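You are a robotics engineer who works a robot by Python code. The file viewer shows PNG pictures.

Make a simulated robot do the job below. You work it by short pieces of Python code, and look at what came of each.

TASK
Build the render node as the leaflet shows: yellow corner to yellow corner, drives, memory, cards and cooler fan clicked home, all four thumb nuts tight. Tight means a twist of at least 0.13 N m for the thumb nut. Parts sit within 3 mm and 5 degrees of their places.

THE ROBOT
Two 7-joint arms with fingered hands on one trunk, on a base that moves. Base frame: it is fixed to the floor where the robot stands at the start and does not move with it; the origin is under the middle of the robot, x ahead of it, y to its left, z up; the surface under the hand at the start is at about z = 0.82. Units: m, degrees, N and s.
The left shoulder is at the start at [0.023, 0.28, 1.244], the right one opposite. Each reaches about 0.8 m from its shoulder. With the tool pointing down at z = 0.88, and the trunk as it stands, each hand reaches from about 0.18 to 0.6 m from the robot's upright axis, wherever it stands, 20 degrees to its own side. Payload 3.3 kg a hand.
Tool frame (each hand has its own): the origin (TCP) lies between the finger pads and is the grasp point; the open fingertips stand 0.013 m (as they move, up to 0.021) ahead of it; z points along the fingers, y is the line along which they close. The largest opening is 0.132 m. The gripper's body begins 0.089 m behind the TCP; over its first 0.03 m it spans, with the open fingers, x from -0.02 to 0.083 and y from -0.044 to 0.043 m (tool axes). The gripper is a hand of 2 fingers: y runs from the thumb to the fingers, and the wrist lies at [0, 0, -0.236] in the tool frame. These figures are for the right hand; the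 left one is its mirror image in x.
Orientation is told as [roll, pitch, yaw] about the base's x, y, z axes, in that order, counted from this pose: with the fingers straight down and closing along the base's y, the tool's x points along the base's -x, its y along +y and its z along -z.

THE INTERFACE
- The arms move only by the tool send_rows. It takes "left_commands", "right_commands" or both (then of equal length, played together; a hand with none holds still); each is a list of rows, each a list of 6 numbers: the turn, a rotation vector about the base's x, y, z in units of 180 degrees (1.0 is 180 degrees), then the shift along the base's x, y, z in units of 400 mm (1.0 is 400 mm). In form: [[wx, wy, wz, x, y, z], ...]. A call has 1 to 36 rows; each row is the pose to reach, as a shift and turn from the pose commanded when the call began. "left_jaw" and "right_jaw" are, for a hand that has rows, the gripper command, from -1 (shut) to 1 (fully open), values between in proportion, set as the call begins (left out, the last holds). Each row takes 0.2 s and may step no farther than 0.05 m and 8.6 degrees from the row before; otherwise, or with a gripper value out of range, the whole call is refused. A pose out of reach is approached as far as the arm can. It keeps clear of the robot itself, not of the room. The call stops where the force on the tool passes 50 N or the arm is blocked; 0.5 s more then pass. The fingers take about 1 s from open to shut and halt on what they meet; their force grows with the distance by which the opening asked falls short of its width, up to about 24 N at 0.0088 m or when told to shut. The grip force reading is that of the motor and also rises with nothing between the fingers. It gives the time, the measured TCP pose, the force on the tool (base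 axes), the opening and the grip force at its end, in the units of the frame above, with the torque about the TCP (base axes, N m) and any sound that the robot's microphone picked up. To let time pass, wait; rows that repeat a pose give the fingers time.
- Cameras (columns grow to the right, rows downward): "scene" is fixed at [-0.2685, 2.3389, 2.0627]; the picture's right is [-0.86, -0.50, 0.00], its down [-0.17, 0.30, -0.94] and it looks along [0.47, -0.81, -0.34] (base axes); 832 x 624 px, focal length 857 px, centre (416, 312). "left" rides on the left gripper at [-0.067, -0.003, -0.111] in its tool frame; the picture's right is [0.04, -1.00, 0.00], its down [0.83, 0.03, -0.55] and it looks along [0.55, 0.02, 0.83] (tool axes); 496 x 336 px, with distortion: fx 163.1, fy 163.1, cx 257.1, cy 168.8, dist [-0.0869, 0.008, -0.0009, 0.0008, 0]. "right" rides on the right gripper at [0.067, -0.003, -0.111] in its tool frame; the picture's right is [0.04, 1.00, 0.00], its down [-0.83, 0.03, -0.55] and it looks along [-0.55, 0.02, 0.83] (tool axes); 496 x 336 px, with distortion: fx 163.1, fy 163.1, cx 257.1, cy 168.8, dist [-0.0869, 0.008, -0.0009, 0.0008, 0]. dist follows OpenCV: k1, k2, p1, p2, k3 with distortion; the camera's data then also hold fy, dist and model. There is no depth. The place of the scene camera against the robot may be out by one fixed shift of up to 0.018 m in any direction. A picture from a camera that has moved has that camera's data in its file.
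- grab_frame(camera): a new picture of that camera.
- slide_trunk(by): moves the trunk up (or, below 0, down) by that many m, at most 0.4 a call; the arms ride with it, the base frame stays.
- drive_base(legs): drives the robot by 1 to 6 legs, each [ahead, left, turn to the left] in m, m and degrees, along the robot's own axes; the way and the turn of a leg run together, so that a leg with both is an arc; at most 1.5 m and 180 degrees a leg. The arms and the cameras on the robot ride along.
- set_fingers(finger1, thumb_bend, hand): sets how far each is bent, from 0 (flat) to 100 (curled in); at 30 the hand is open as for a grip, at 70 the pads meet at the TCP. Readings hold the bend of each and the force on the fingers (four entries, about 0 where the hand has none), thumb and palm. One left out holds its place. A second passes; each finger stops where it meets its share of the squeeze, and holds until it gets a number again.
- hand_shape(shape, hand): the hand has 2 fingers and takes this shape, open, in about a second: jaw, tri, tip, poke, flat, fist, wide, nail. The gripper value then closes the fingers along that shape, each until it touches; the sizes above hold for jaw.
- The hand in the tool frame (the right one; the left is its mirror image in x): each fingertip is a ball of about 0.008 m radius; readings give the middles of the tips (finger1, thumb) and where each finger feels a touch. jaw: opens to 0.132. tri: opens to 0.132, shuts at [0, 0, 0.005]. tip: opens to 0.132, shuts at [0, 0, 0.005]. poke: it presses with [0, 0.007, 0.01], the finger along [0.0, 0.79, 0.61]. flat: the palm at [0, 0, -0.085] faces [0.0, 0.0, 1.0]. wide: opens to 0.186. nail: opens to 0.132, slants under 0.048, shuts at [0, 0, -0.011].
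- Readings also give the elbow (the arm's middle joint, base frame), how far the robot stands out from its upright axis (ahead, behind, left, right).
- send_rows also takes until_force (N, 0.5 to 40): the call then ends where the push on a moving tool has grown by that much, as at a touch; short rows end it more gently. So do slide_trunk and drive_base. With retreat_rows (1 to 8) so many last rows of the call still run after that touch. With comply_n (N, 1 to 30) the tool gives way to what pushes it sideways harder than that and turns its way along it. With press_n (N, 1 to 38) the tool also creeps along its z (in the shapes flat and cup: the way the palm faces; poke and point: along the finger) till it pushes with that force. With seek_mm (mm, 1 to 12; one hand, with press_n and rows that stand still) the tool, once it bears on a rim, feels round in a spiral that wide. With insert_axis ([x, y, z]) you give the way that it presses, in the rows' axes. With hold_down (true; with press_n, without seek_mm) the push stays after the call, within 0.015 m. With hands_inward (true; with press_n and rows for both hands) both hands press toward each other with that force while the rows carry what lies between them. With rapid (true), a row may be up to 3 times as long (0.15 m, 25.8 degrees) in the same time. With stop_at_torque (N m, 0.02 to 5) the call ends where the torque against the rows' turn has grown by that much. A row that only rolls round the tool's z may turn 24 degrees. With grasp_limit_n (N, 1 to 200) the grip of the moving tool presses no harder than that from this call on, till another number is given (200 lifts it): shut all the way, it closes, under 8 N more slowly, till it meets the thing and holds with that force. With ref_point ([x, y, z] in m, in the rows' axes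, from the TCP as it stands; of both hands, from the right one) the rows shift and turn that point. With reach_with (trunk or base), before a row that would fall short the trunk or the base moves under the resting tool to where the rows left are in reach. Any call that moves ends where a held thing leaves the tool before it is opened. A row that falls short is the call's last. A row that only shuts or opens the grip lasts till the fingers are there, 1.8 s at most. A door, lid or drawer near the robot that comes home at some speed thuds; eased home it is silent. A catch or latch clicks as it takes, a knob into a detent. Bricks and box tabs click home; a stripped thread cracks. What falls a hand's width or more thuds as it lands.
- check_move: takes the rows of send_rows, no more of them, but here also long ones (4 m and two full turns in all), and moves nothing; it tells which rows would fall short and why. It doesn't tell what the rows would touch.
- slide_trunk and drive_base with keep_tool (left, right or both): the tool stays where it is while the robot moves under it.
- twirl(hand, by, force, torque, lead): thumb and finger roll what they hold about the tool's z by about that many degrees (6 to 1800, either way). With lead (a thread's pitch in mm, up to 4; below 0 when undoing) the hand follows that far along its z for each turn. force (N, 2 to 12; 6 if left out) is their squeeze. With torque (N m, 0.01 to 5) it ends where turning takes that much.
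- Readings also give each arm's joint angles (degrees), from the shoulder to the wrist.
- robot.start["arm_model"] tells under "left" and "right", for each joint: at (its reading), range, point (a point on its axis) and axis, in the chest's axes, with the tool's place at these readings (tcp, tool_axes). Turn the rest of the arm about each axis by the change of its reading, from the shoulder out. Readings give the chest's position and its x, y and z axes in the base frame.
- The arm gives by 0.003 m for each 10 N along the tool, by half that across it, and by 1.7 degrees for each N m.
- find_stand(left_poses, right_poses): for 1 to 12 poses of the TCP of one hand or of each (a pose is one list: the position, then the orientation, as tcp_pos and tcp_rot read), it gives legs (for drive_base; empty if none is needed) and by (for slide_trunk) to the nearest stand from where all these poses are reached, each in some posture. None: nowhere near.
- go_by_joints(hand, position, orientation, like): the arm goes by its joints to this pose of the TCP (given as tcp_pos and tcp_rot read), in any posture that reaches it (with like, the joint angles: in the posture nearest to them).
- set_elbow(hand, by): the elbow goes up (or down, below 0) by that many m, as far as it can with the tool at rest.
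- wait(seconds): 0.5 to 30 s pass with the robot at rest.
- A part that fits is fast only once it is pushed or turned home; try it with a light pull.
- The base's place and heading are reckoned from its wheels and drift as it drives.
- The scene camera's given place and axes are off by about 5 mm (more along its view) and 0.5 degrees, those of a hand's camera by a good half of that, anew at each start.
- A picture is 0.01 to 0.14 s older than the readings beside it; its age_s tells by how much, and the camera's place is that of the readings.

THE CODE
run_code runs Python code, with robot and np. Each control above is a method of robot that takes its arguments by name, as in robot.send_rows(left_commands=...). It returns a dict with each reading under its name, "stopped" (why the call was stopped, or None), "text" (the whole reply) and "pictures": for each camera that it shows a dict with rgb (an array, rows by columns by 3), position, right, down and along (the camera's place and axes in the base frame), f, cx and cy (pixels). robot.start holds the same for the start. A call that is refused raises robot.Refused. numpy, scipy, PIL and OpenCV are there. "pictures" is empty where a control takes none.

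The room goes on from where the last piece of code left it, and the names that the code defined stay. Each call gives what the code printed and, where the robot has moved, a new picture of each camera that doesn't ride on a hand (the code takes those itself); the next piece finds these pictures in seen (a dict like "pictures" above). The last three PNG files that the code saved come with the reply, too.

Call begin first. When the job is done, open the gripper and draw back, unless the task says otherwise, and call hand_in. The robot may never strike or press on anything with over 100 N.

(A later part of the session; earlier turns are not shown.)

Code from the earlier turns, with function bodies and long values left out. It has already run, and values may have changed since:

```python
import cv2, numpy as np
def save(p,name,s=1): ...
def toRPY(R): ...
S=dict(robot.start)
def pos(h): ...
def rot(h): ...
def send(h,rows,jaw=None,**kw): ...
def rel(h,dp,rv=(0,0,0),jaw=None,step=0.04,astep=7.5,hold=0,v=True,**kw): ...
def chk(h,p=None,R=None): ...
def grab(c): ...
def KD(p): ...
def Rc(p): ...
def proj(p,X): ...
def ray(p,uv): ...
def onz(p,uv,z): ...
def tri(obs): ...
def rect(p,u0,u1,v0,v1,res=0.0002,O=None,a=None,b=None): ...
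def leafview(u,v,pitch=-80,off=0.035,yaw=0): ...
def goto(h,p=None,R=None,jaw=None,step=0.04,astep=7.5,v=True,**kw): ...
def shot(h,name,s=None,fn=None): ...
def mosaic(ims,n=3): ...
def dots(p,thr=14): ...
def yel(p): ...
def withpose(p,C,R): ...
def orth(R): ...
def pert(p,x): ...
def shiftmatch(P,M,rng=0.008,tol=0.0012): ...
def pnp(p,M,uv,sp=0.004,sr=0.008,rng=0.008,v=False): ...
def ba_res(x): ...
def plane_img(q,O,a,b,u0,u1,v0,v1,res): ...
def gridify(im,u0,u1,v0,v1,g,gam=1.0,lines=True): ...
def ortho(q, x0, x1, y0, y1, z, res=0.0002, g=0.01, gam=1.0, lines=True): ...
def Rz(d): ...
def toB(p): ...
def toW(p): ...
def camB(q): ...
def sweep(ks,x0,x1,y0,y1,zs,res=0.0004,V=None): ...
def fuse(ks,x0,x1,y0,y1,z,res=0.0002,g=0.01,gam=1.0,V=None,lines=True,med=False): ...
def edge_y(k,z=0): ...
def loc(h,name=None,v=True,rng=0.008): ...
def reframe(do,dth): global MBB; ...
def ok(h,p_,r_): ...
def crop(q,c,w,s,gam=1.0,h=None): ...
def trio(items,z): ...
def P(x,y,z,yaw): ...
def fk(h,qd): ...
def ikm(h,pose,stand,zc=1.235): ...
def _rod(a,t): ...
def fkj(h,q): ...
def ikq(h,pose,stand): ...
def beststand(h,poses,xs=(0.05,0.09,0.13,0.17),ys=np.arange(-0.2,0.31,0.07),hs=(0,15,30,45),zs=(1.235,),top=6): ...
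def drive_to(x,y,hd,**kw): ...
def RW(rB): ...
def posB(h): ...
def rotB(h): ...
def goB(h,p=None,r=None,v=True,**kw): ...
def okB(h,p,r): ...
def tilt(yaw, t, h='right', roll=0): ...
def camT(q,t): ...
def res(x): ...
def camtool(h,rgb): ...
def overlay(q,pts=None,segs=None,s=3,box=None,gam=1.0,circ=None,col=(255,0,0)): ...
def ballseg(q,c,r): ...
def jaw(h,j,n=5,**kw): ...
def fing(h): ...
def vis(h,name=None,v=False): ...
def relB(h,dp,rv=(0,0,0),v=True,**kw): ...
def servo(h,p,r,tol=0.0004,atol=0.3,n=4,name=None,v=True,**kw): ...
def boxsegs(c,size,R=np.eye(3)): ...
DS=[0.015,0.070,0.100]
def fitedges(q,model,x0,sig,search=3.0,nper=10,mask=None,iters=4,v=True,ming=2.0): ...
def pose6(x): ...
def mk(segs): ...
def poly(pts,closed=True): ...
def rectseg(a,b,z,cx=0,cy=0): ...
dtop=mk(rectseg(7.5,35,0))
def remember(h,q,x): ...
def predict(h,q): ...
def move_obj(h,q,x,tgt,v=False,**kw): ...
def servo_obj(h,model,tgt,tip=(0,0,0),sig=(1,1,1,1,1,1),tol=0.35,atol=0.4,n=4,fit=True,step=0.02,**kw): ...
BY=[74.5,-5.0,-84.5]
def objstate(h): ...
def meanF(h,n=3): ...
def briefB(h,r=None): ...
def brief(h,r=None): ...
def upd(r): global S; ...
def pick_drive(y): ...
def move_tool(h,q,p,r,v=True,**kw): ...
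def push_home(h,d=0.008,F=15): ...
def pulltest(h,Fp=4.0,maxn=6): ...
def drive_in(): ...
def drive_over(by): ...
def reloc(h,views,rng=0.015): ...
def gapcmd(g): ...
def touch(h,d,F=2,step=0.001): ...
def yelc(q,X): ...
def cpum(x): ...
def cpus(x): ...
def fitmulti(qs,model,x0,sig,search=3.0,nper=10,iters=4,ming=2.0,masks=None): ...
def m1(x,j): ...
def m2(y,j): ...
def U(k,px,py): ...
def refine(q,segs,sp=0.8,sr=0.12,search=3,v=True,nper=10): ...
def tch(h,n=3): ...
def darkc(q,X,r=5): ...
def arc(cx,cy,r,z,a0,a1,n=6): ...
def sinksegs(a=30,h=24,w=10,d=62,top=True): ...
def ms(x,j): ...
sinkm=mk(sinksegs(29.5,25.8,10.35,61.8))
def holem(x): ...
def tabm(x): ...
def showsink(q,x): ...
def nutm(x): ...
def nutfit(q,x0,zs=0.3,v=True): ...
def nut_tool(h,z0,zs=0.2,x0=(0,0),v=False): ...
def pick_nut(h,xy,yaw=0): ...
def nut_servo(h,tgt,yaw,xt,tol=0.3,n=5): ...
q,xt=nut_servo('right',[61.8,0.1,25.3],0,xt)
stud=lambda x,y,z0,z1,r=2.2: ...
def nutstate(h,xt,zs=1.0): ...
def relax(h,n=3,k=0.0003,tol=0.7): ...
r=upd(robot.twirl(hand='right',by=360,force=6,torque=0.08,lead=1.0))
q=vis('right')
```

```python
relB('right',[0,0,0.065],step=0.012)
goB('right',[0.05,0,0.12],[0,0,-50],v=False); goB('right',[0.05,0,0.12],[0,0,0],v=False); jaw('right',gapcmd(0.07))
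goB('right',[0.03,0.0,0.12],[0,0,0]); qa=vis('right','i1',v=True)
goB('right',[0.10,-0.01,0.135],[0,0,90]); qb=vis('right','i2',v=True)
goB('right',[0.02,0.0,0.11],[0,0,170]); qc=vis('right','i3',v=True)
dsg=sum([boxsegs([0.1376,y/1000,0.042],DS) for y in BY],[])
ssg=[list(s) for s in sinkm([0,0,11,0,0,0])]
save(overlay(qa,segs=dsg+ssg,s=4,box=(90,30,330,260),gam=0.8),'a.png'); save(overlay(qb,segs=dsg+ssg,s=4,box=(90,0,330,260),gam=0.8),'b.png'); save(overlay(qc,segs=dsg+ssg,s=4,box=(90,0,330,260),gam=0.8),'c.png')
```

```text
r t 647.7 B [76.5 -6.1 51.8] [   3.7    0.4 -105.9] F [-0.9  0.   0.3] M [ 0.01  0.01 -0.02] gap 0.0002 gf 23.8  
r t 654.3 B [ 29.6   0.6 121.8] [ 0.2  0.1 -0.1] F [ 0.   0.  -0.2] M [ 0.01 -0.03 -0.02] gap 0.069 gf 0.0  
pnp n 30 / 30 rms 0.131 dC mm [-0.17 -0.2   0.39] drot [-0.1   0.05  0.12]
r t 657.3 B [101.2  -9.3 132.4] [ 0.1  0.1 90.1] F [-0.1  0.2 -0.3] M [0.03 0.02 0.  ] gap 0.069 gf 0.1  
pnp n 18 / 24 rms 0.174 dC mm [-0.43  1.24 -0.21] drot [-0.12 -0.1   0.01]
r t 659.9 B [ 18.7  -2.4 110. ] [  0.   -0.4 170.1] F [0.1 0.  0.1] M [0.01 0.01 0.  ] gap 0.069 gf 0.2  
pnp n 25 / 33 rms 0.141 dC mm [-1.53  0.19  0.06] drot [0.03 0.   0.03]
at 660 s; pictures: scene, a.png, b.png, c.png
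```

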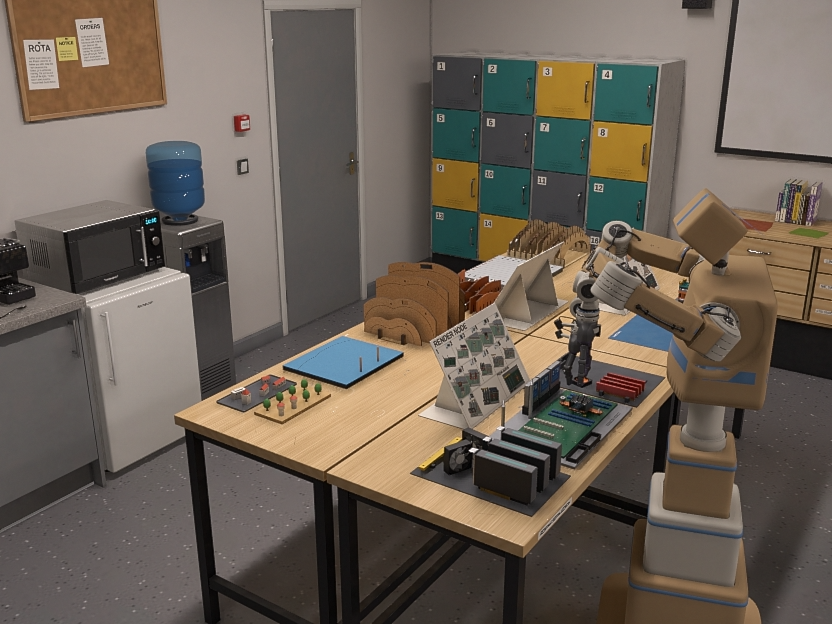

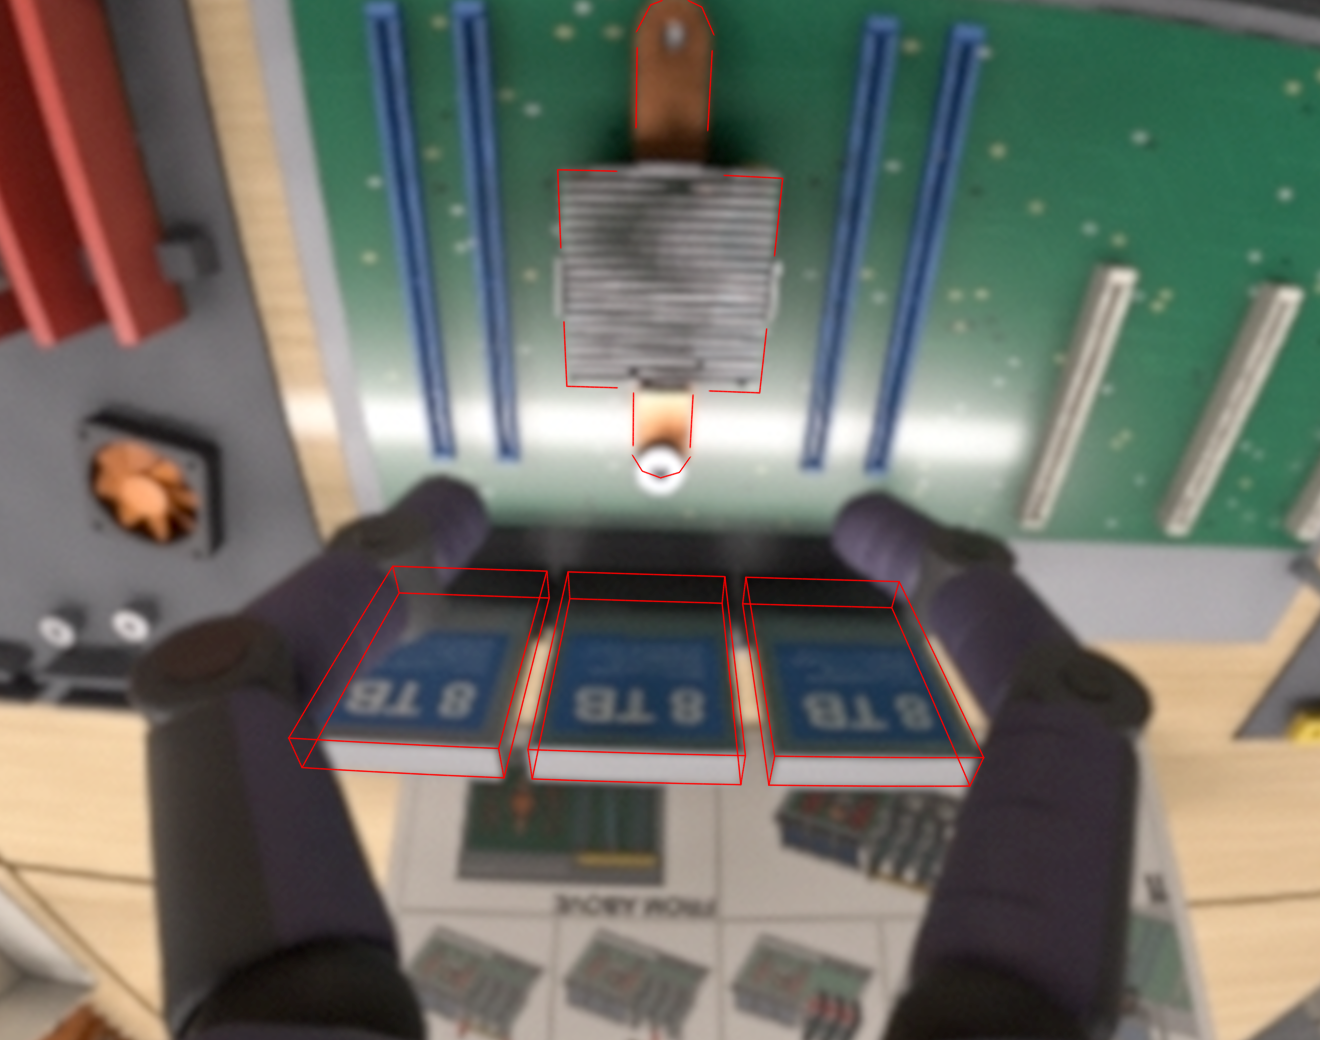

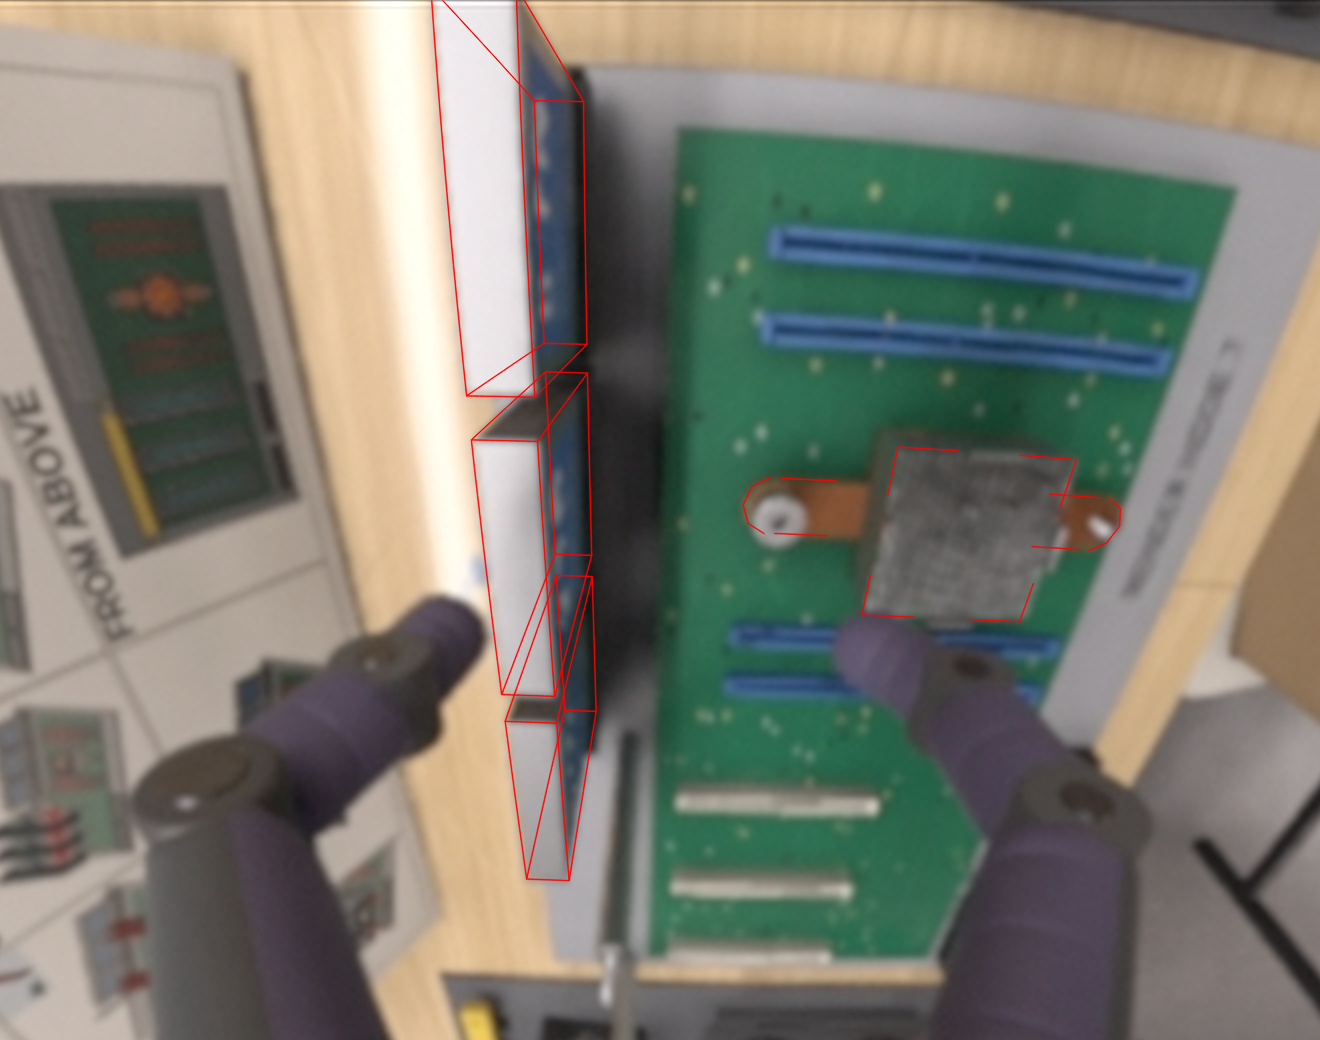

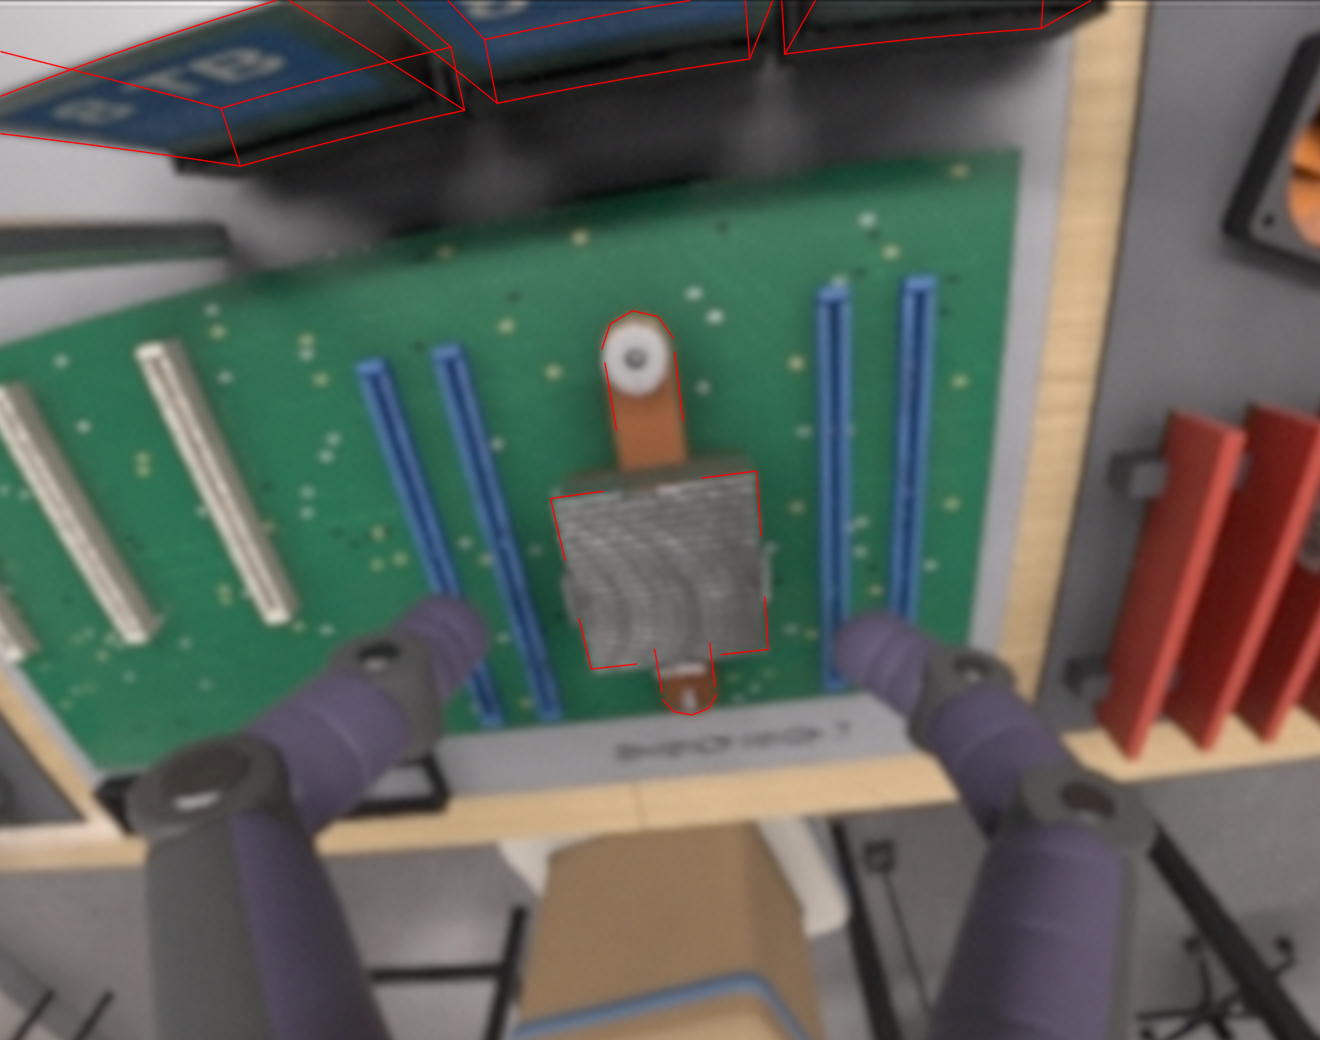

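```python
xn=fitmulti([qa,qb,qc],lambda x,j:nutm([x[0],x[1],x[2],0,0,0,x[3]]),[61.8,0,28,8.8],[1,1,2,0.7],search=2,nper=2)
for y in BY: fitmulti([qa,qb],lambda x,j:dtop(x),[137.6,y,92,0,0,0],[2,2,2,0.5,0.5,1],search=2)
def test_drive(y):
    goB('right',[0.1376,y/1000,0.135],[0,0,90],v=False); jaw('right',-0.4,n=2)
    q=vis('right'); move_tool('right',q,[0.1376,y/1000,0.073],[0,0,90],step=0.012,until_force=4,v=False); assert not S['stopped']
    q=vis('right'); d=np.array([0.1376,y/1000])-q['tp'][:2]
    if np.abs(d).max()>0.0007: relB('right',[d[0],d[1],0],hold=1,v=False)
    jaw('right',-1,n=3,grasp_limit_n=200); print(meanF('right')); z0=vis('right')['tp'][2]
    okk=pulltest('right',5); print('held',okk,'dz',(vis('right')['tp'][2]-z0)*1000)
    return okk
upd(robot.hand_shape(shape='jaw',hand='right')); jaw('right',-0.4,n=2)
goB('right',[0.06,0,0.135],[0,0,90],v=False)
r=test_drive(BY[1])
```

```text
fit n [32, 32, 32] rms px 0.27 x [61.79 -0.01 28.    8.75] sd [0.07 0.08 0.22 0.05]
fit n [29, 38] rms px 0.27 x [138.13  75.36  91.93   1.19  -2.43   0.09] sd [0.13 0.17 0.19 0.24 1.02 0.29]
fit n [40, 37] rms px 0.47 x [137.33  -5.17  92.13  -0.39  -1.5    0.02] sd [0.12 0.08 0.18 0.3  1.19 0.26]
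fit n [27, 28] rms px 0.4 x [137.54 -85.31  91.48  -0.04   1.34  -0.03] sd [0.15 0.09 0.23 0.37 1.19 0.37]
[-0.08 -0.06  0.23]
  pull 1 [-0.37  0.17  0.09]
  pull 2 [-0.08  0.04 -0.18]
  pull 3 [-0.21  0.11 -0.04]
  pull 4 [ 0.19  0.11 -1.58]
  pull 5 [-0.3   0.01 -1.63]
  pull 6 [-0.16 -0.09 -1.83]
held False dz 2.730041457195298
at 682 s; pictures: scene
```

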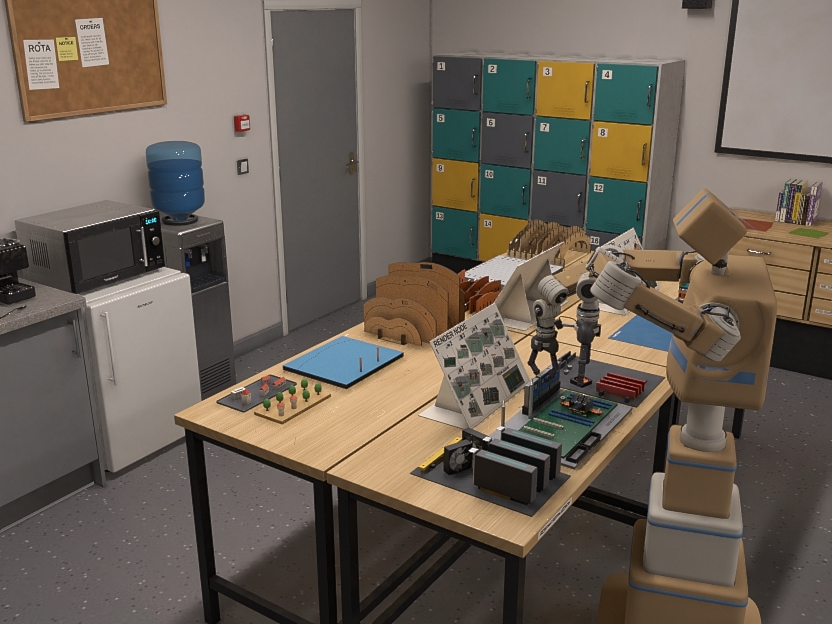

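```python
relB('right',[0,0,-0.012],step=0.001,until_force=14); print(meanF('right'))
r=pulltest('right',5,8); print(r)
if r:
    jaw('right',-0.4,n=2); relB('right',[0,0,0.06],step=0.015,v=False)
    for y in (BY[2],BY[0]):
        if not okB('right',[0.1376,y/1000,0.135],[0,0,90]): break
        r=test_drive(y)
        if not r: break
        jaw('right',-0.4,n=2); relB('right',[0,0,0.06],step=0.015,v=False)
```

```text
*** heard: snap at 685.4
r t 685.4 B [140.   -4.8  75.6] [-0.  -0.1 90.2] F [-0.9  0.4  4.5] M [-0.    0.02 -0.03] gap 0.0125 gf 24.3 STOP stopped in row 12 (right hand): the force on the tool changed by as much as was asked; the commanded pose now  HEARD snap
[-0.14  0.27  2.46]
  pull 1 [-0.6   0.84 -0.86]
  pull 2 [-1.06 -0.14 -1.05]
  pull 3 [ 0.45  1.17 -3.67]
  pull 4 [-0.73  1.01 -6.81]
True
[ 2.17  0.34 -0.03]
  pull 1 [ 2.55  0.7  -2.42]
  pull 2 [ 1.81  1.14 -5.93]
held True dz 0.20724232021251954
[ 1.99  0.11 -0.02]
  pull 1 [ 2.15  0.11 -3.16]
   *** heard: pop at 720.1
  pull 2 [-0.26  0.02 -1.97]
  pull 3 [-0.02 -0.01 -1.74]
  pull 4 [-0.16  0.23 -1.43]
  pull 5 [-0.07  0.14 -1.6 ]
  pull 6 [-0.15  0.19 -1.57]
held False dz 5.253138038026711
at 727 s; pictures: scene
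```

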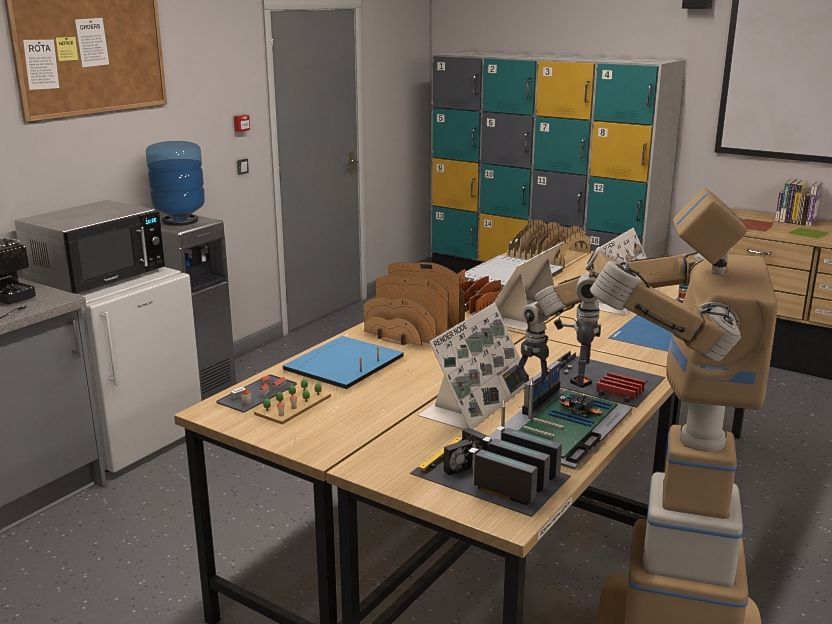

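```python
relB('right',[0,0,-0.012],step=0.001,until_force=14); F=meanF('right'); print(F)
relax('right')
jaw('right',-0.4,n=2); briefB('right'); relB('right',[0,0,0.06],step=0.012)
q=vis('right'); x=fitedges(q,dtop,[137.6,74.5,92,0,0,0],[2,2,2,1,1,2])
```

```text
*** heard: snap at 729.3
r t 729.3 B [133.8  74.1  83.7] [ 0.1 -0.3 90.1] F [ 0.  -0.3  8.6] M [-0.02 -0.02 -0.01] gap 0.0113 gf 24.8  HEARD snap
[-0.11 -0.87  8.55]
  F [-0.11 -0.63  8.54]
r t 733.9 B [134.2  74.1  83.8] [ 0.3 -0.3 90. ] F [-0.3  0.6 -1. ] M [-0.03  0.01 -0.03] gap 0.0409 gf 0.1  
r t 735.5 B [131.3  72.9 139.2] [ 0.3 -0.3 90.1] F [-0.1  0.8  0.2] M [0.01 0.   0.  ] gap 0.0409 gf 0.1  
fit n 40 / 40 rms px 0.34 x [137.55  74.47  94.59   0.05  -0.27  -0.6 ] sd [0.13 0.4  1.15 0.92 0.98 0.34]
at 735 s; pictures: scene
```

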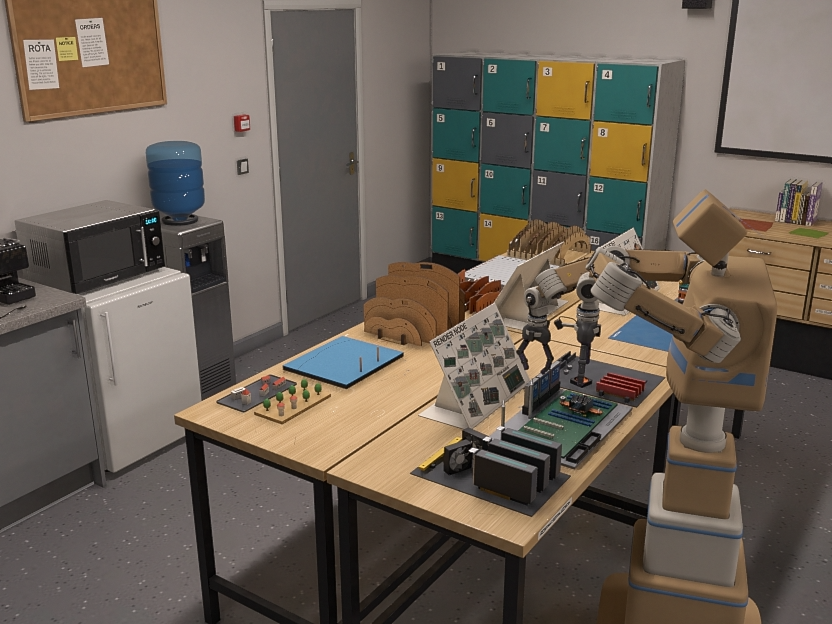

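```python
goB('right',[0.07,0.03,0.14],[0,0,90],v=False); qb=vis('right')
goB('right',[0.03,0.0,0.13],[0,0,0],v=False); qa=vis('right')
for y in BY: fitmulti([qa,qb],lambda x,j:dtop(x),[137.6,y,92,0,0,0],[2,2,2,0.5,0.5,1],search=2)
upd(robot.hand_shape(shape='tip',hand='right')); jaw('right',gapcmd(0.023))
def turn(h,deg,dz=0,per=12,hold=0,**kw):
    n=int(np.ceil(abs(deg)/per)); ax=-rot(h)[:,2]
    rows=[list(np.r_[ax*deg/180*i/n,np.array([0,0,dz])*i/n/0.4]) for i in range(1,n+1)]; rows+=[rows[-1]]*hold
    return send(h,rows,**kw)
def nuttop(q,sx,sy,z0,v=False):
    return fitedges(q,lambda x:nutm(list(x)+[0,0,0,8.75]),[sx,sy,z0],[0.1,0.1,2],nper=2,search=2,v=v)
goB('right',[0.0618,0,0.06],[0,0,38],step=0.02)
q=servo('right',[0.0618,0,0.045],[0,0,38],tol=0.0005,n=2); print(nuttop(q,61.8,0,28,True))
move_tool('right',q,[0.0618,0,0.0285],[0,0,38],step=0.003,until_force=2.5)
q=servo('right',[0.0618,0,0.0285],[0,0,38],tol=0.0004,n=3); print(nuttop(q,61.8,0,28,True)); print(meanF('right')); fing('right')
save(overlay(q,segs=stud(61.8,0.,11,23.3),s=7,box=(175,100,160,110),gam=0.8),'a.png')
```

```text
fit n [27, 29] rms px 0.35 x [137.74  75.14  92.42   0.45  -1.26  -0.64] sd [0.29 0.19 0.31 0.34 1.11 0.45]
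fit n [40, 40] rms px 0.47 x [136.98  -4.5   92.71  -3.79   0.22  -2.  ] sd [0.18 0.14 0.26 0.62 0.52 0.44]
fit n [25, 18] rms px 0.42 x [137.04 -85.18  92.16   0.01   0.36  -0.53] sd [0.36 0.09 0.37 0.44 0.63 0.57]
r t 746.5 B [61.3  0.6 59.5] [ 0.1  0.2 38. ] F [-0.   0.6 -0.4] M [0.02 0.03 0.03] gap 0.0223 gf 0.1  
 servo n 19 err [  0.47   0.03 -14.06] [-0.06 -0.07  0.07] read-vis [-0.1  0.7  0.4]
 servo n 17 err [-0.26 -0.12 -0.99] [-0.06 -0.24  0.16] read-vis [ 0.6 -0.9  1.1]
fit n 27 / 32 rms px 0.64 x [63.06 -0.01 25.65] sd [0.27 0.1  0.53]
[63.0609 -0.0105 25.6471]
r t 748.6 B [60.   1.6 28.1] [ 0.1  0.2 37.9] F [ 0.5  0.5 -0.9] M [ 0.   -0.02  0.03] gap 0.0223 gf 0.1  
 servo n 13 err [ 1.49 -0.94  1.01] [-0.08 -0.12  0.21] read-vis [-0.3  0.7  0.6]
 servo n 15 err [-0.65 -0.02  0.46] [ 0.36  0.06 -0.3 ] read-vis [-1.   0.8  0.7]
 servo n 15 err [-0.45  0.08 -0.31] [-0.3   0.24  0.17] read-vis [-0.2  0.9  0.9]
 servo n 15 err [ 0.32 -0.84 -0.75] [-0.07 -0.26 -0.33] read-vis [ 0.9 -0.1  1.4]
fit n 32 / 32 rms px 0.71 x [62.24  0.14 26.93] sd [0.34 0.2  0.58]
[62.2373  0.1384 26.9271]
[-0.11 -0.14 -0.37]
750.8 tip gap 0.0223 gf 0.1 tips [[-0.3, 18.8, 5.0], [1.0, -19.7, 4.6]] bend [63.0, 63.0] ff [0.0, 0.1, 0.0, 0.1, 0.0, 0.0] {}
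at 751 s; pictures: scene, a.png
```

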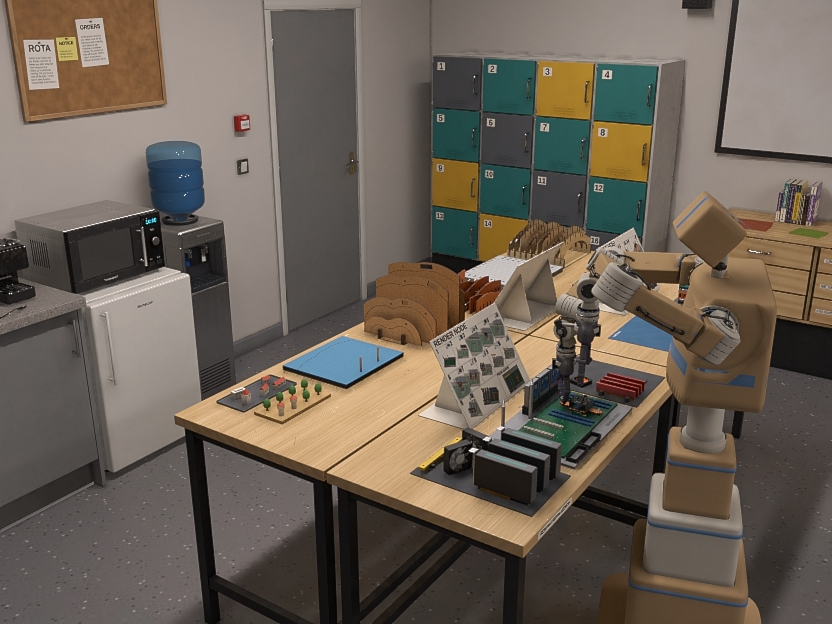

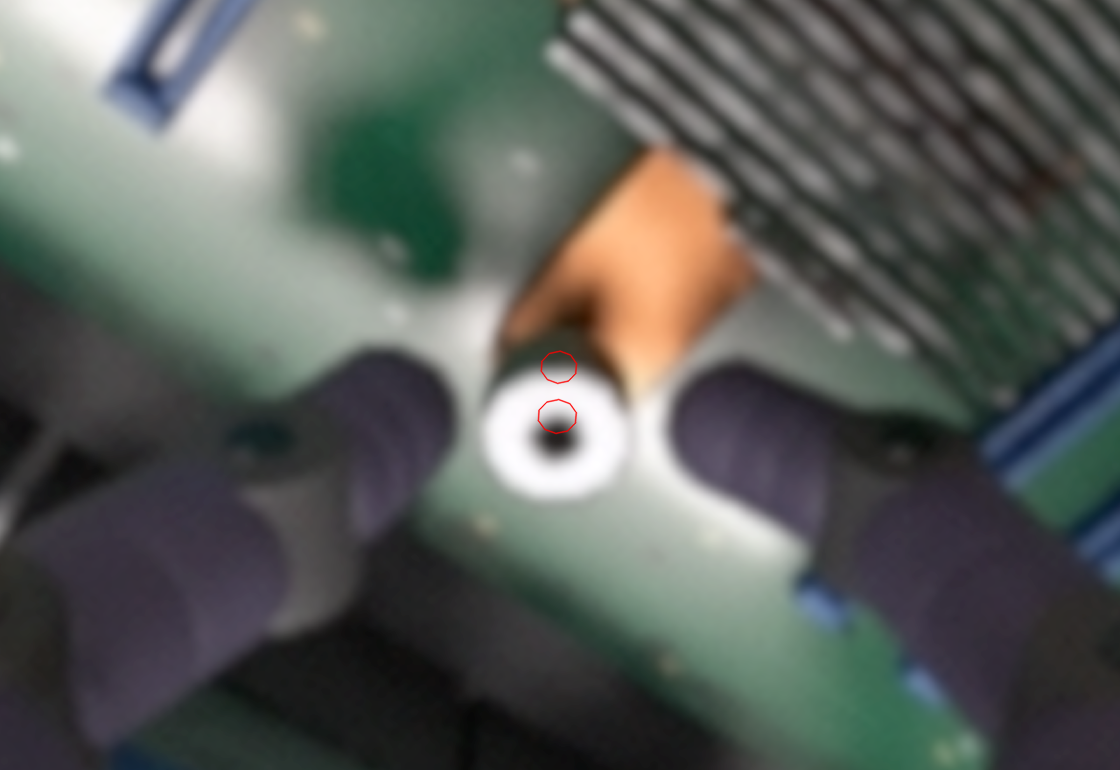

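```python
import inspect
q=vis('right','now')
print(q['tp'],q['n'])
briefB('right')
```

```text
[0.0618 0.0008 0.0295] 16
r t 750.8 B [62.7  0.7 30.8] [ 0.1  0.2 38.3] F [ 0.2 -0.5  0.2] M [-0.01 -0.02  0.  ] gap 0.0223 gf 0.1
at 751 s; pictures: none, as the robot has not moved
```

```python
save(q,'a.png',2)
```

```text
at 751 s; pictures: a.png
```

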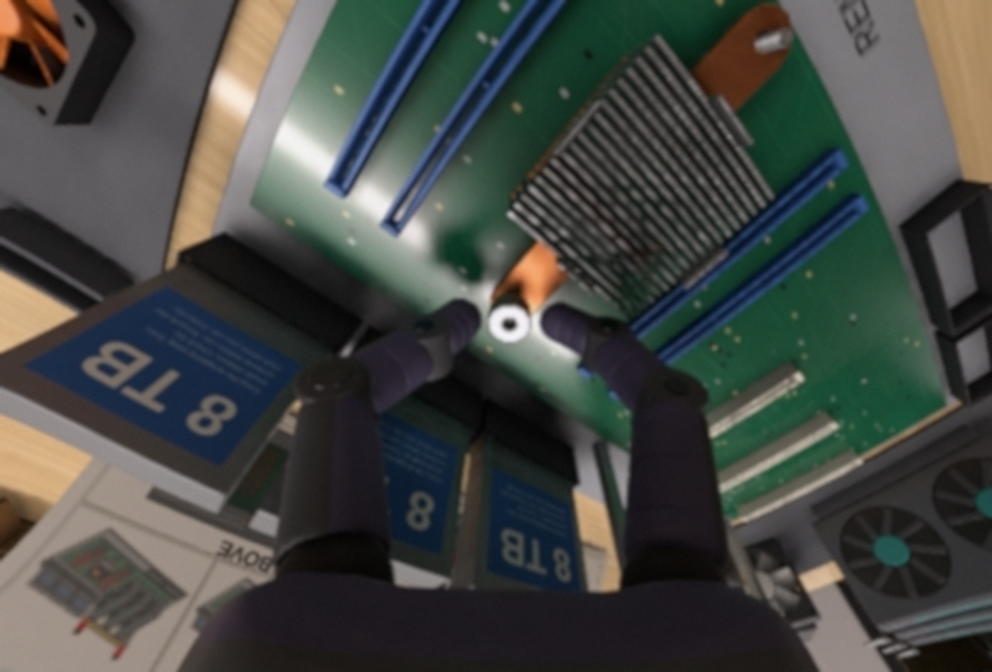

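```python
h='right'
jaw(h,-1,n=4,grasp_limit_n=6); briefB(h); fing(h)
r=turn(h,-76,dz=-0.0002,per=8,hold=2,stop_at_torque=0.1); briefB(h); fing(h)
q=vis(h); print(q['tp'],toRPY(q['tR']),q['n'])
save(q,'a.png',2)
print(r['text'])
```

```text
r t 752.4 B [62.8  0.6 30.6] [ 0.1  0.2 38.3] F [0.2 0.1 0.3] M [-0.03 -0.03 -0.02] gap 0.0133 gf 5.9  
752.4 tip gap 0.0133 gf 5.9 tips [[0.4, 13.9, 4.6], [0.1, -14.8, 4.7]] bend [66.0, 66.0] ff [5.5, 0.0, 0.0, 0.0, 5.9, 0.0] {'right_touch': [[0.0011, 0.0078, 0.0053], [-0.0004, -0.0096, 0.0053]]}
r t 754.9 B [62.6  0.1 29.1] [ -0.6  -0.1 -37.8] F [-1.7 -0.   1.5] M [-0.01  0.03  0.02] gap 0.0133 gf 5.5  
754.9 tip gap 0.0133 gf 5.5 tips [[0.2, 12.5, 5.1], [0.1, -14.8, 4.7]] bend [67.0, 66.0] ff [4.9, 0.1, 0.0, 0.0, 6.3, 0.0] {'right_touch': [[-0.0004, 0.008, 0.0051], [-0.0002, -0.0085, 0.005]]}
[0.0621 0.0005 0.0286] [ -0.5062   0.075  -37.7915] 15
t: 754.9
left_tcp_pos: [0.3878, 0.2859, 1.1298]
left_tcp_rot: [-0.2, -0.1, 13.6]
left_contact_force: [0.4, -0.7, -0.1]
left_mean force: [-0.16, 0.0, -0.02]
left_moment: [0.01, -0.02, 0.01]
left_finger_gap: 0.132
left_grasp_force: 0.0
left_shape: jaw
left_bend: [30.0, 30.0]
left_finger forces: [0.0, 0.0, 0.1, 0.0, 0.0, 0.1]
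left_fingertips: [[0.0002, 0.0741, 0.0054], [0.0005, -0.0753, 0.0048]]
left_joint angles: [122.9, 24.7, -98.8, 113.2, -82.9, 28.8, -92.3]
left_elbow: [0.2625, 0.4536, 1.439]
right_tcp_pos: [0.5592, -0.0439, 0.8687]
right_tcp_rot: [-0.6, -0.1, -41.4]
right_contact_force: [-1.7, 0.1, 1.5]
right_mean force: [-1.27, -0.56, 0.98]
right_moment: [-0.01, 0.03, 0.02]
right_finger_gap: 0.0133
right_grasp_force: 5.5
right_shape: tip
right_bend: [67.0, 66.0]
right_finger forces: [4.9, 0.1, 0.0, 0.0, 6.3, 0.0]
right_fingertips: [[0.0002, 0.0125, 0.0051], [0.0001, -0.0148, 0.0047]]
right_touch: [[-0.0004, 0.008, 0.0051], [-0.0002, -0.0085, 0.005]]
right_joint angles: [83.5, 13.7, -108.1, 72.1, -69.6, -0.4, 114.7]
right_elbow: [0.4791, -0.2134, 1.2483]
right joints allow a turn about the tool's z of: [60.0, -310.0]
trunk travel left (down, up): [-0.574, 0.187]
robot x, y, heading: [0.1045, 0.029, 14.0]
stands out: [0.48, 0.311, 0.435, 0.395]
chest position: [0.1074, 0.0293, 1.2921]
chest axes: [[0.9708, 0.2396, -0.0112], [-0.2396, 0.9709, -0.0002], [0.0108, 0.0029, 0.9999]]
at 755 s; pictures: scene, a.png
```

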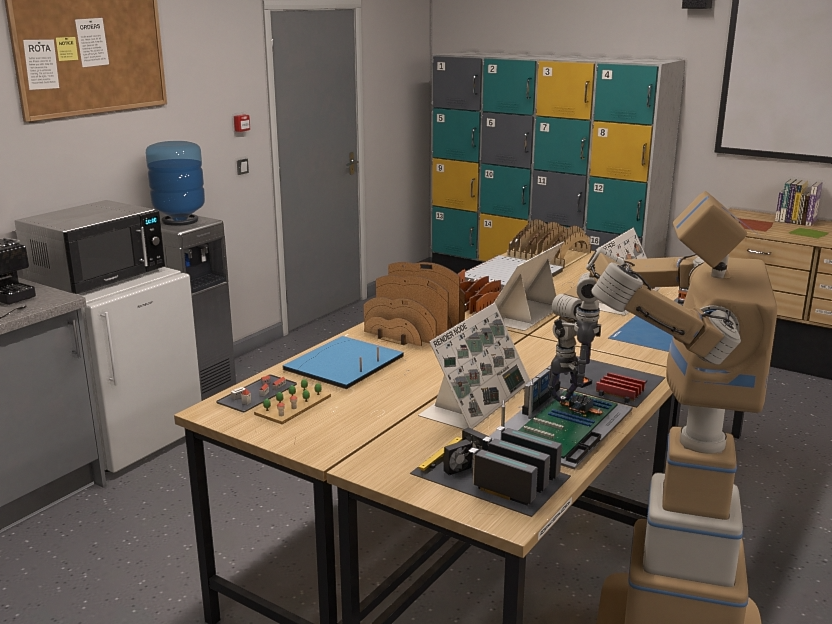

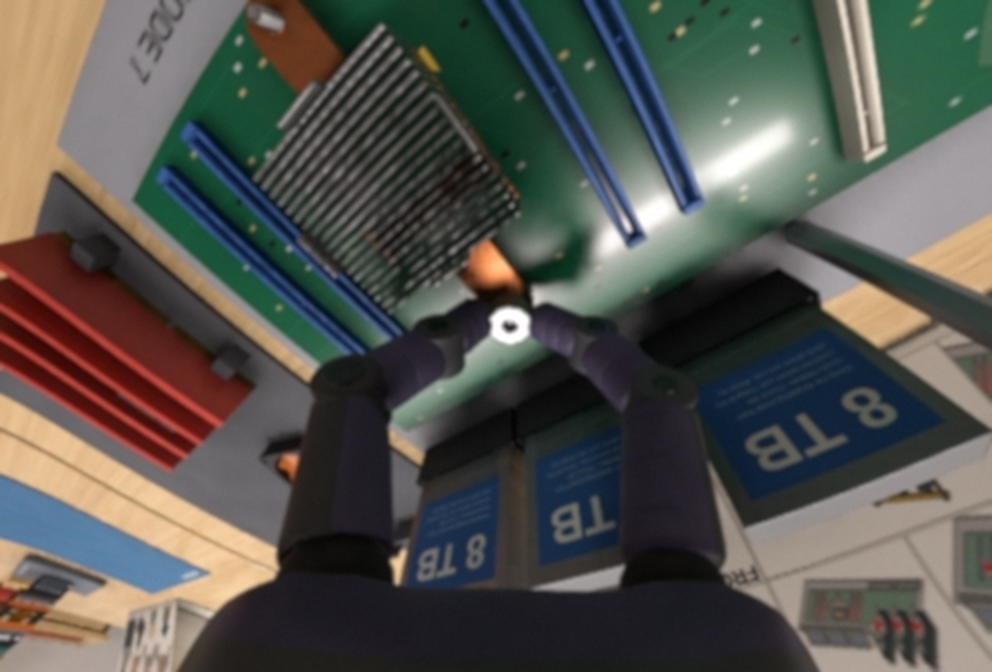

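```python
def stroke(h,c,z,y0=38,amp=76,F=6,tq=0.1,dz=-0.0002,per=8,g=0.023,vis_ok=True):
    jaw(h,gapcmd(g),n=3)
    cur=toRPY(rotB(h))[2]; d=(y0-cur+180)%360-180
    if abs(d)>1: turn(h,d,per=20)
    q=vis(h); e=np.array([c[0],c[1],z])/1000-q['tp']
    for k in range(2):
        if q['n']>=8 and (np.abs(e[:2]).max()>0.0005 or abs(e[2])>0.0009):
            assert np.abs(e).max()<0.006,e
            move_tool(h,q,np.array([c[0],c[1],z])/1000,[0,0,y0],v=False,hold=1); q=vis(h); e=np.array([c[0],c[1],z])/1000-q['tp']
    jaw(h,-1,n=4,grasp_limit_n=F); m0=S[h+'_moment'][2]; g0=S[h+'_finger_gap']
    r=turn(h,-amp,dz=dz,per=per,hold=2,stop_at_torque=tq)
    print('t',S['t'],'start',np.round(q['tp']*1000,1),'n',q['n'],'gap',g0,S[h+'_finger_gap'],'yaw',round(toRPY(rotB(h))[2],1),'Mz',m0,S[h+'_moment'][2],'F',S[h+'_contact_force'],'touch',np.round(np.array(S[h+'_touch'],float)*1000,1).tolist() if all(t is not None for t in S.get(h+'_touch',[None])) else None,r['stopped'] or '')
    return r
for i in range(5):
    r=stroke('right',(61.8,0.3),28.8)
    if r['stopped'] or r.get('heard'): break
q=vis(h); save(q,'a.png',2)
```

```text
t 762.6 start [62.7 -0.5 28.7] n 16 gap 0.0118 0.0116 yaw -38.0 Mz -0.01 0.06 F [-0.9, -2.3, 0.2] touch [[-1.5, 9.2, 5.2], [1.2, -8.1, 4.6]] 
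t 769.3 start [61.4  0.3 29. ] n 15 gap 0.013 0.0131 yaw -37.8 Mz 0.03 -0.01 F [0.6, -2.4, 0.9] touch [[0.8, 8.7, 5.3], [-0.4, -7.7, 5.2]] 
t 776.6 start [62.3  0.7 29.6] n 17 gap 0.0146 0.0154 yaw -38.0 Mz 0.03 0.01 F [-0.3, -2.1, 2.2] touch [[-1.1, 8.2, 3.3], [0.7, -8.1, 3.8]] 
t 783.8 start [62.1  0.  29.5] n 15 gap 0.0134 0.013 yaw -38.4 Mz -0.02 -0.01 F [-0.1, 0.1, 0.8] touch [[0.1, 8.3, 5.5], [-0.3, -9.1, 5.7]] 
t 791.3 start [62.1  0.1 28.3] n 16 gap 0.0121 0.0117 yaw -38.1 Mz 0.05 0.0 F [-1.5, -1.2, 0.2] touch [[-1.0, 7.5, 4.3], [1.0, -8.4, 4.8]]
at 791 s; pictures: scene, a.png
```

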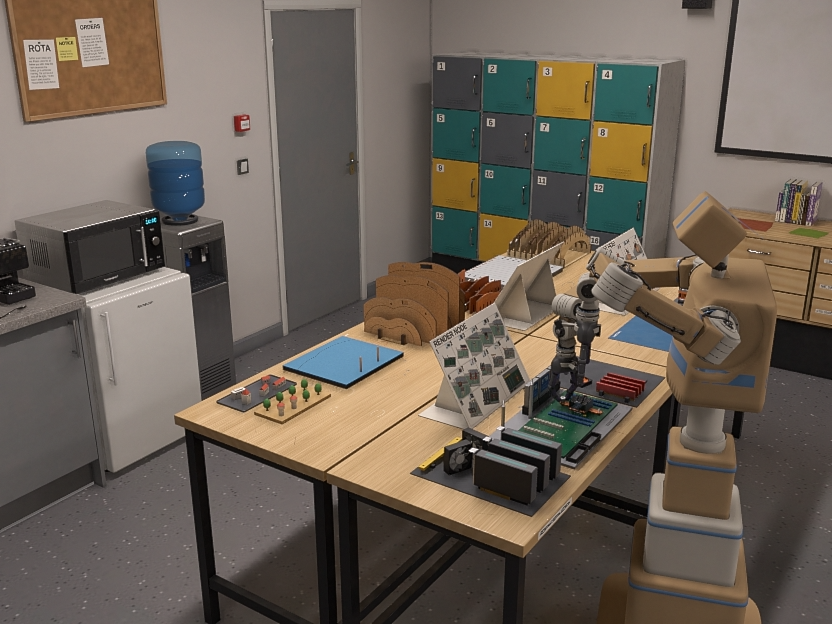

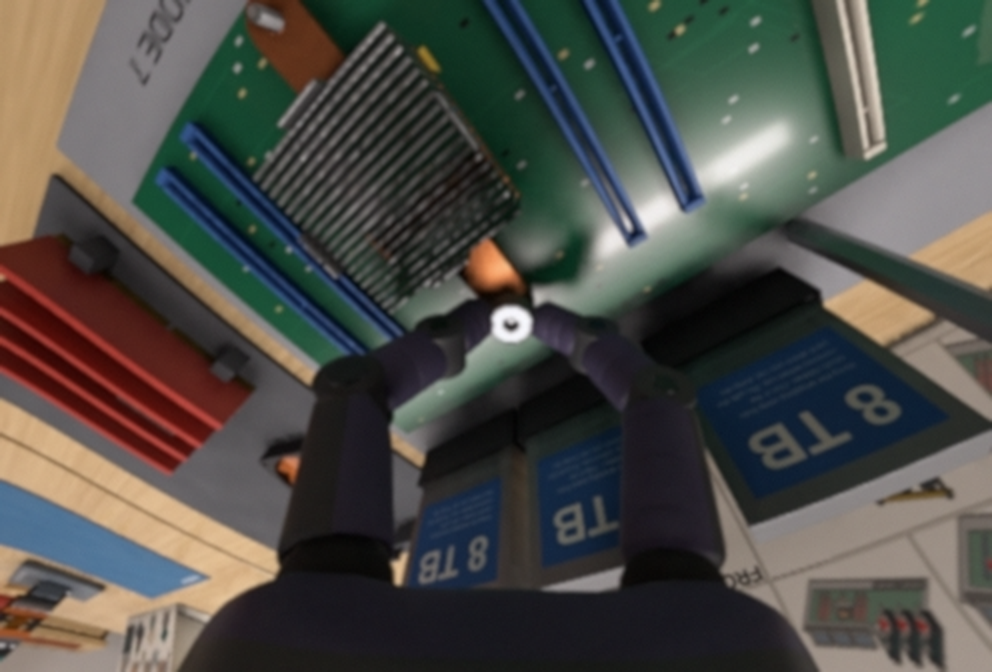

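```python
for i in range(6):
    r=stroke('right',(61.8,0.3),28.8,F=11,tq=0.1)
    if r['stopped'] or r.get('heard'): break
q=vis(h); save(q,'a.png',2)
qt,xt=nut_tool(h,2.0,zs=2.0,v=True); print(q['tp'], q['tp']+q['tR']@(xt/1000))
```

```text
t 798.6 start [61.9  0.5 28.3] n 16 gap 0.0123 0.0118 yaw -38.0 Mz 0.01 0.03 F [-2.3, 0.4, 1.2] touch [[1.4, 8.8, 5.0], [-2.1, -8.4, 4.7]] 
t 805.9 start [61.6 -0.1 29.7] n 16 gap 0.0116 0.0111 yaw -38.3 Mz -0.02 -0.01 F [-1.5, 1.8, 0.5] touch [[-0.4, 9.1, 5.5], [0.7, -8.2, 5.3]] 
t 813.3 start [61.9  0.7 28.8] n 15 gap 0.0155 0.0141 yaw -38.3 Mz 0.01 0.01 F [1.8, 1.8, -0.1] touch [[-0.2, 9.3, 4.3], [0.9, -7.6, 4.4]] 
t 819.9 start [61.6  0.4 28.9] n 14 gap 0.0125 0.0124 yaw -38.1 Mz -0.06 0.04 F [2.2, 2.1, -0.4] touch [[0.9, 9.0, 5.5], [-0.4, -7.6, 3.5]] 
t 827.6 start [61.9  0.7 28.9] n 17 gap 0.0132 0.0124 yaw -38.1 Mz 0.01 0.02 F [2.6, -1.3, -0.1] touch [[-0.9, 8.2, 3.8], [1.2, -8.9, 5.4]] 
t 835.7 start [61.9  0.7 29.8] n 17 gap 0.0124 0.0117 yaw -38.3 Mz 0.04 -0.01 F [0.0, -2.5, -0.7] touch [[1.2, 8.1, 5.4], [-1.1, -8.7, 4.8]] 
fit n 35 / 40 rms px 0.35 x [-2.67 -0.39  8.12] sd [0.42 0.09 0.72]
[0.0622 0.0003 0.029 ] [ 0.0641 -0.0018  0.0209]
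at 836 s; pictures: scene, a.png
```

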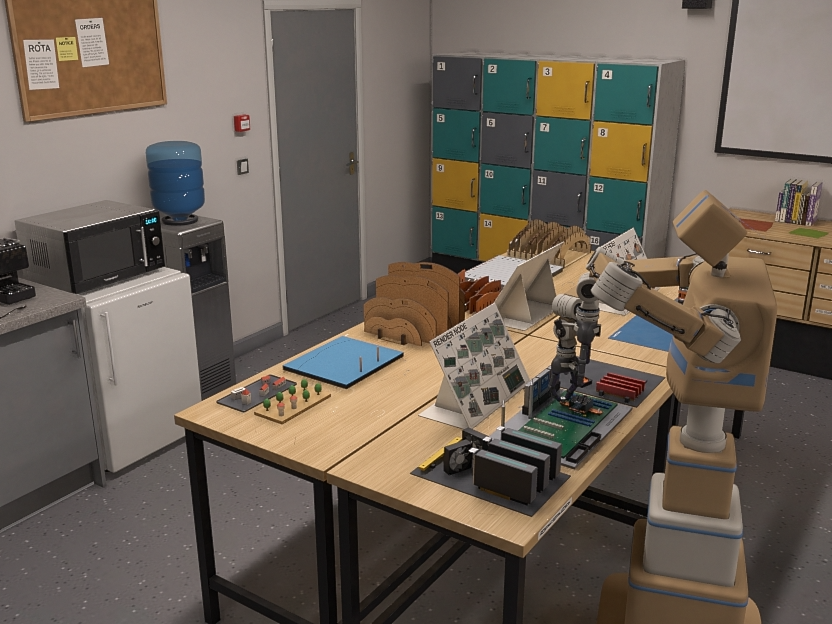

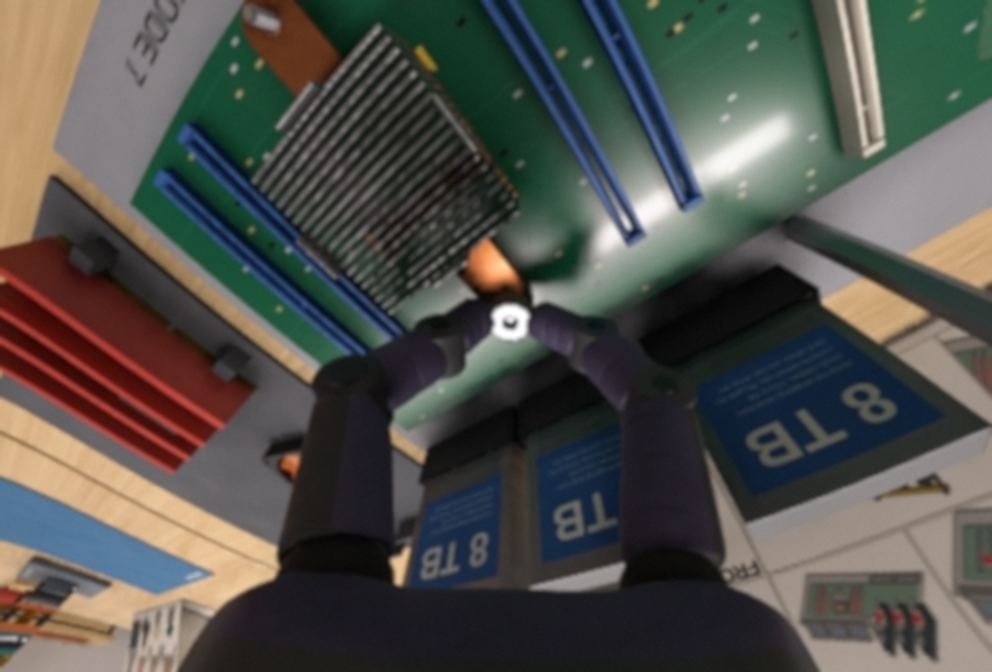

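```python
def nutz(q,sx,sy,z0,r=8.8):
    # fit z only (xy known)
    return fitedges(q,lambda x:mk(arc(0,0,r,0,0,360,16))([x[0],x[1],x[2],0,0,0]),[sx,sy,z0],[0.3,0.3,3],nper=2,search=3)
jaw(h,gapcmd(0.023),n=3)
q=vis(h); x=nutz(q,61.8,0,25); print(q['tp'])
c=proj(q,np.array([61.8,0,25])/1000)[0]
a1=overlay(q,segs=mk(arc(0,0,8.8,0,0,360,16)+arc(0,0,8.8,11-x[2],0,360,16))(list(x)+[0,0,0]),s=10,box=(int(c[0])-30,int(c[1])-35,60,60),gam=0.6)
a0=overlay(q,s=10,box=(int(c[0])-30,int(c[1])-35,60,60),gam=0.6)
save(np.hstack([a0,a1]),'a.png')
```

```text
fit n 31 / 32 rms px 0.33 x [64.3  -1.8  20.65] sd [0.41 0.32 0.83]
[0.0622 0.0011 0.0293]
at 837 s; pictures: scene, a.png
```

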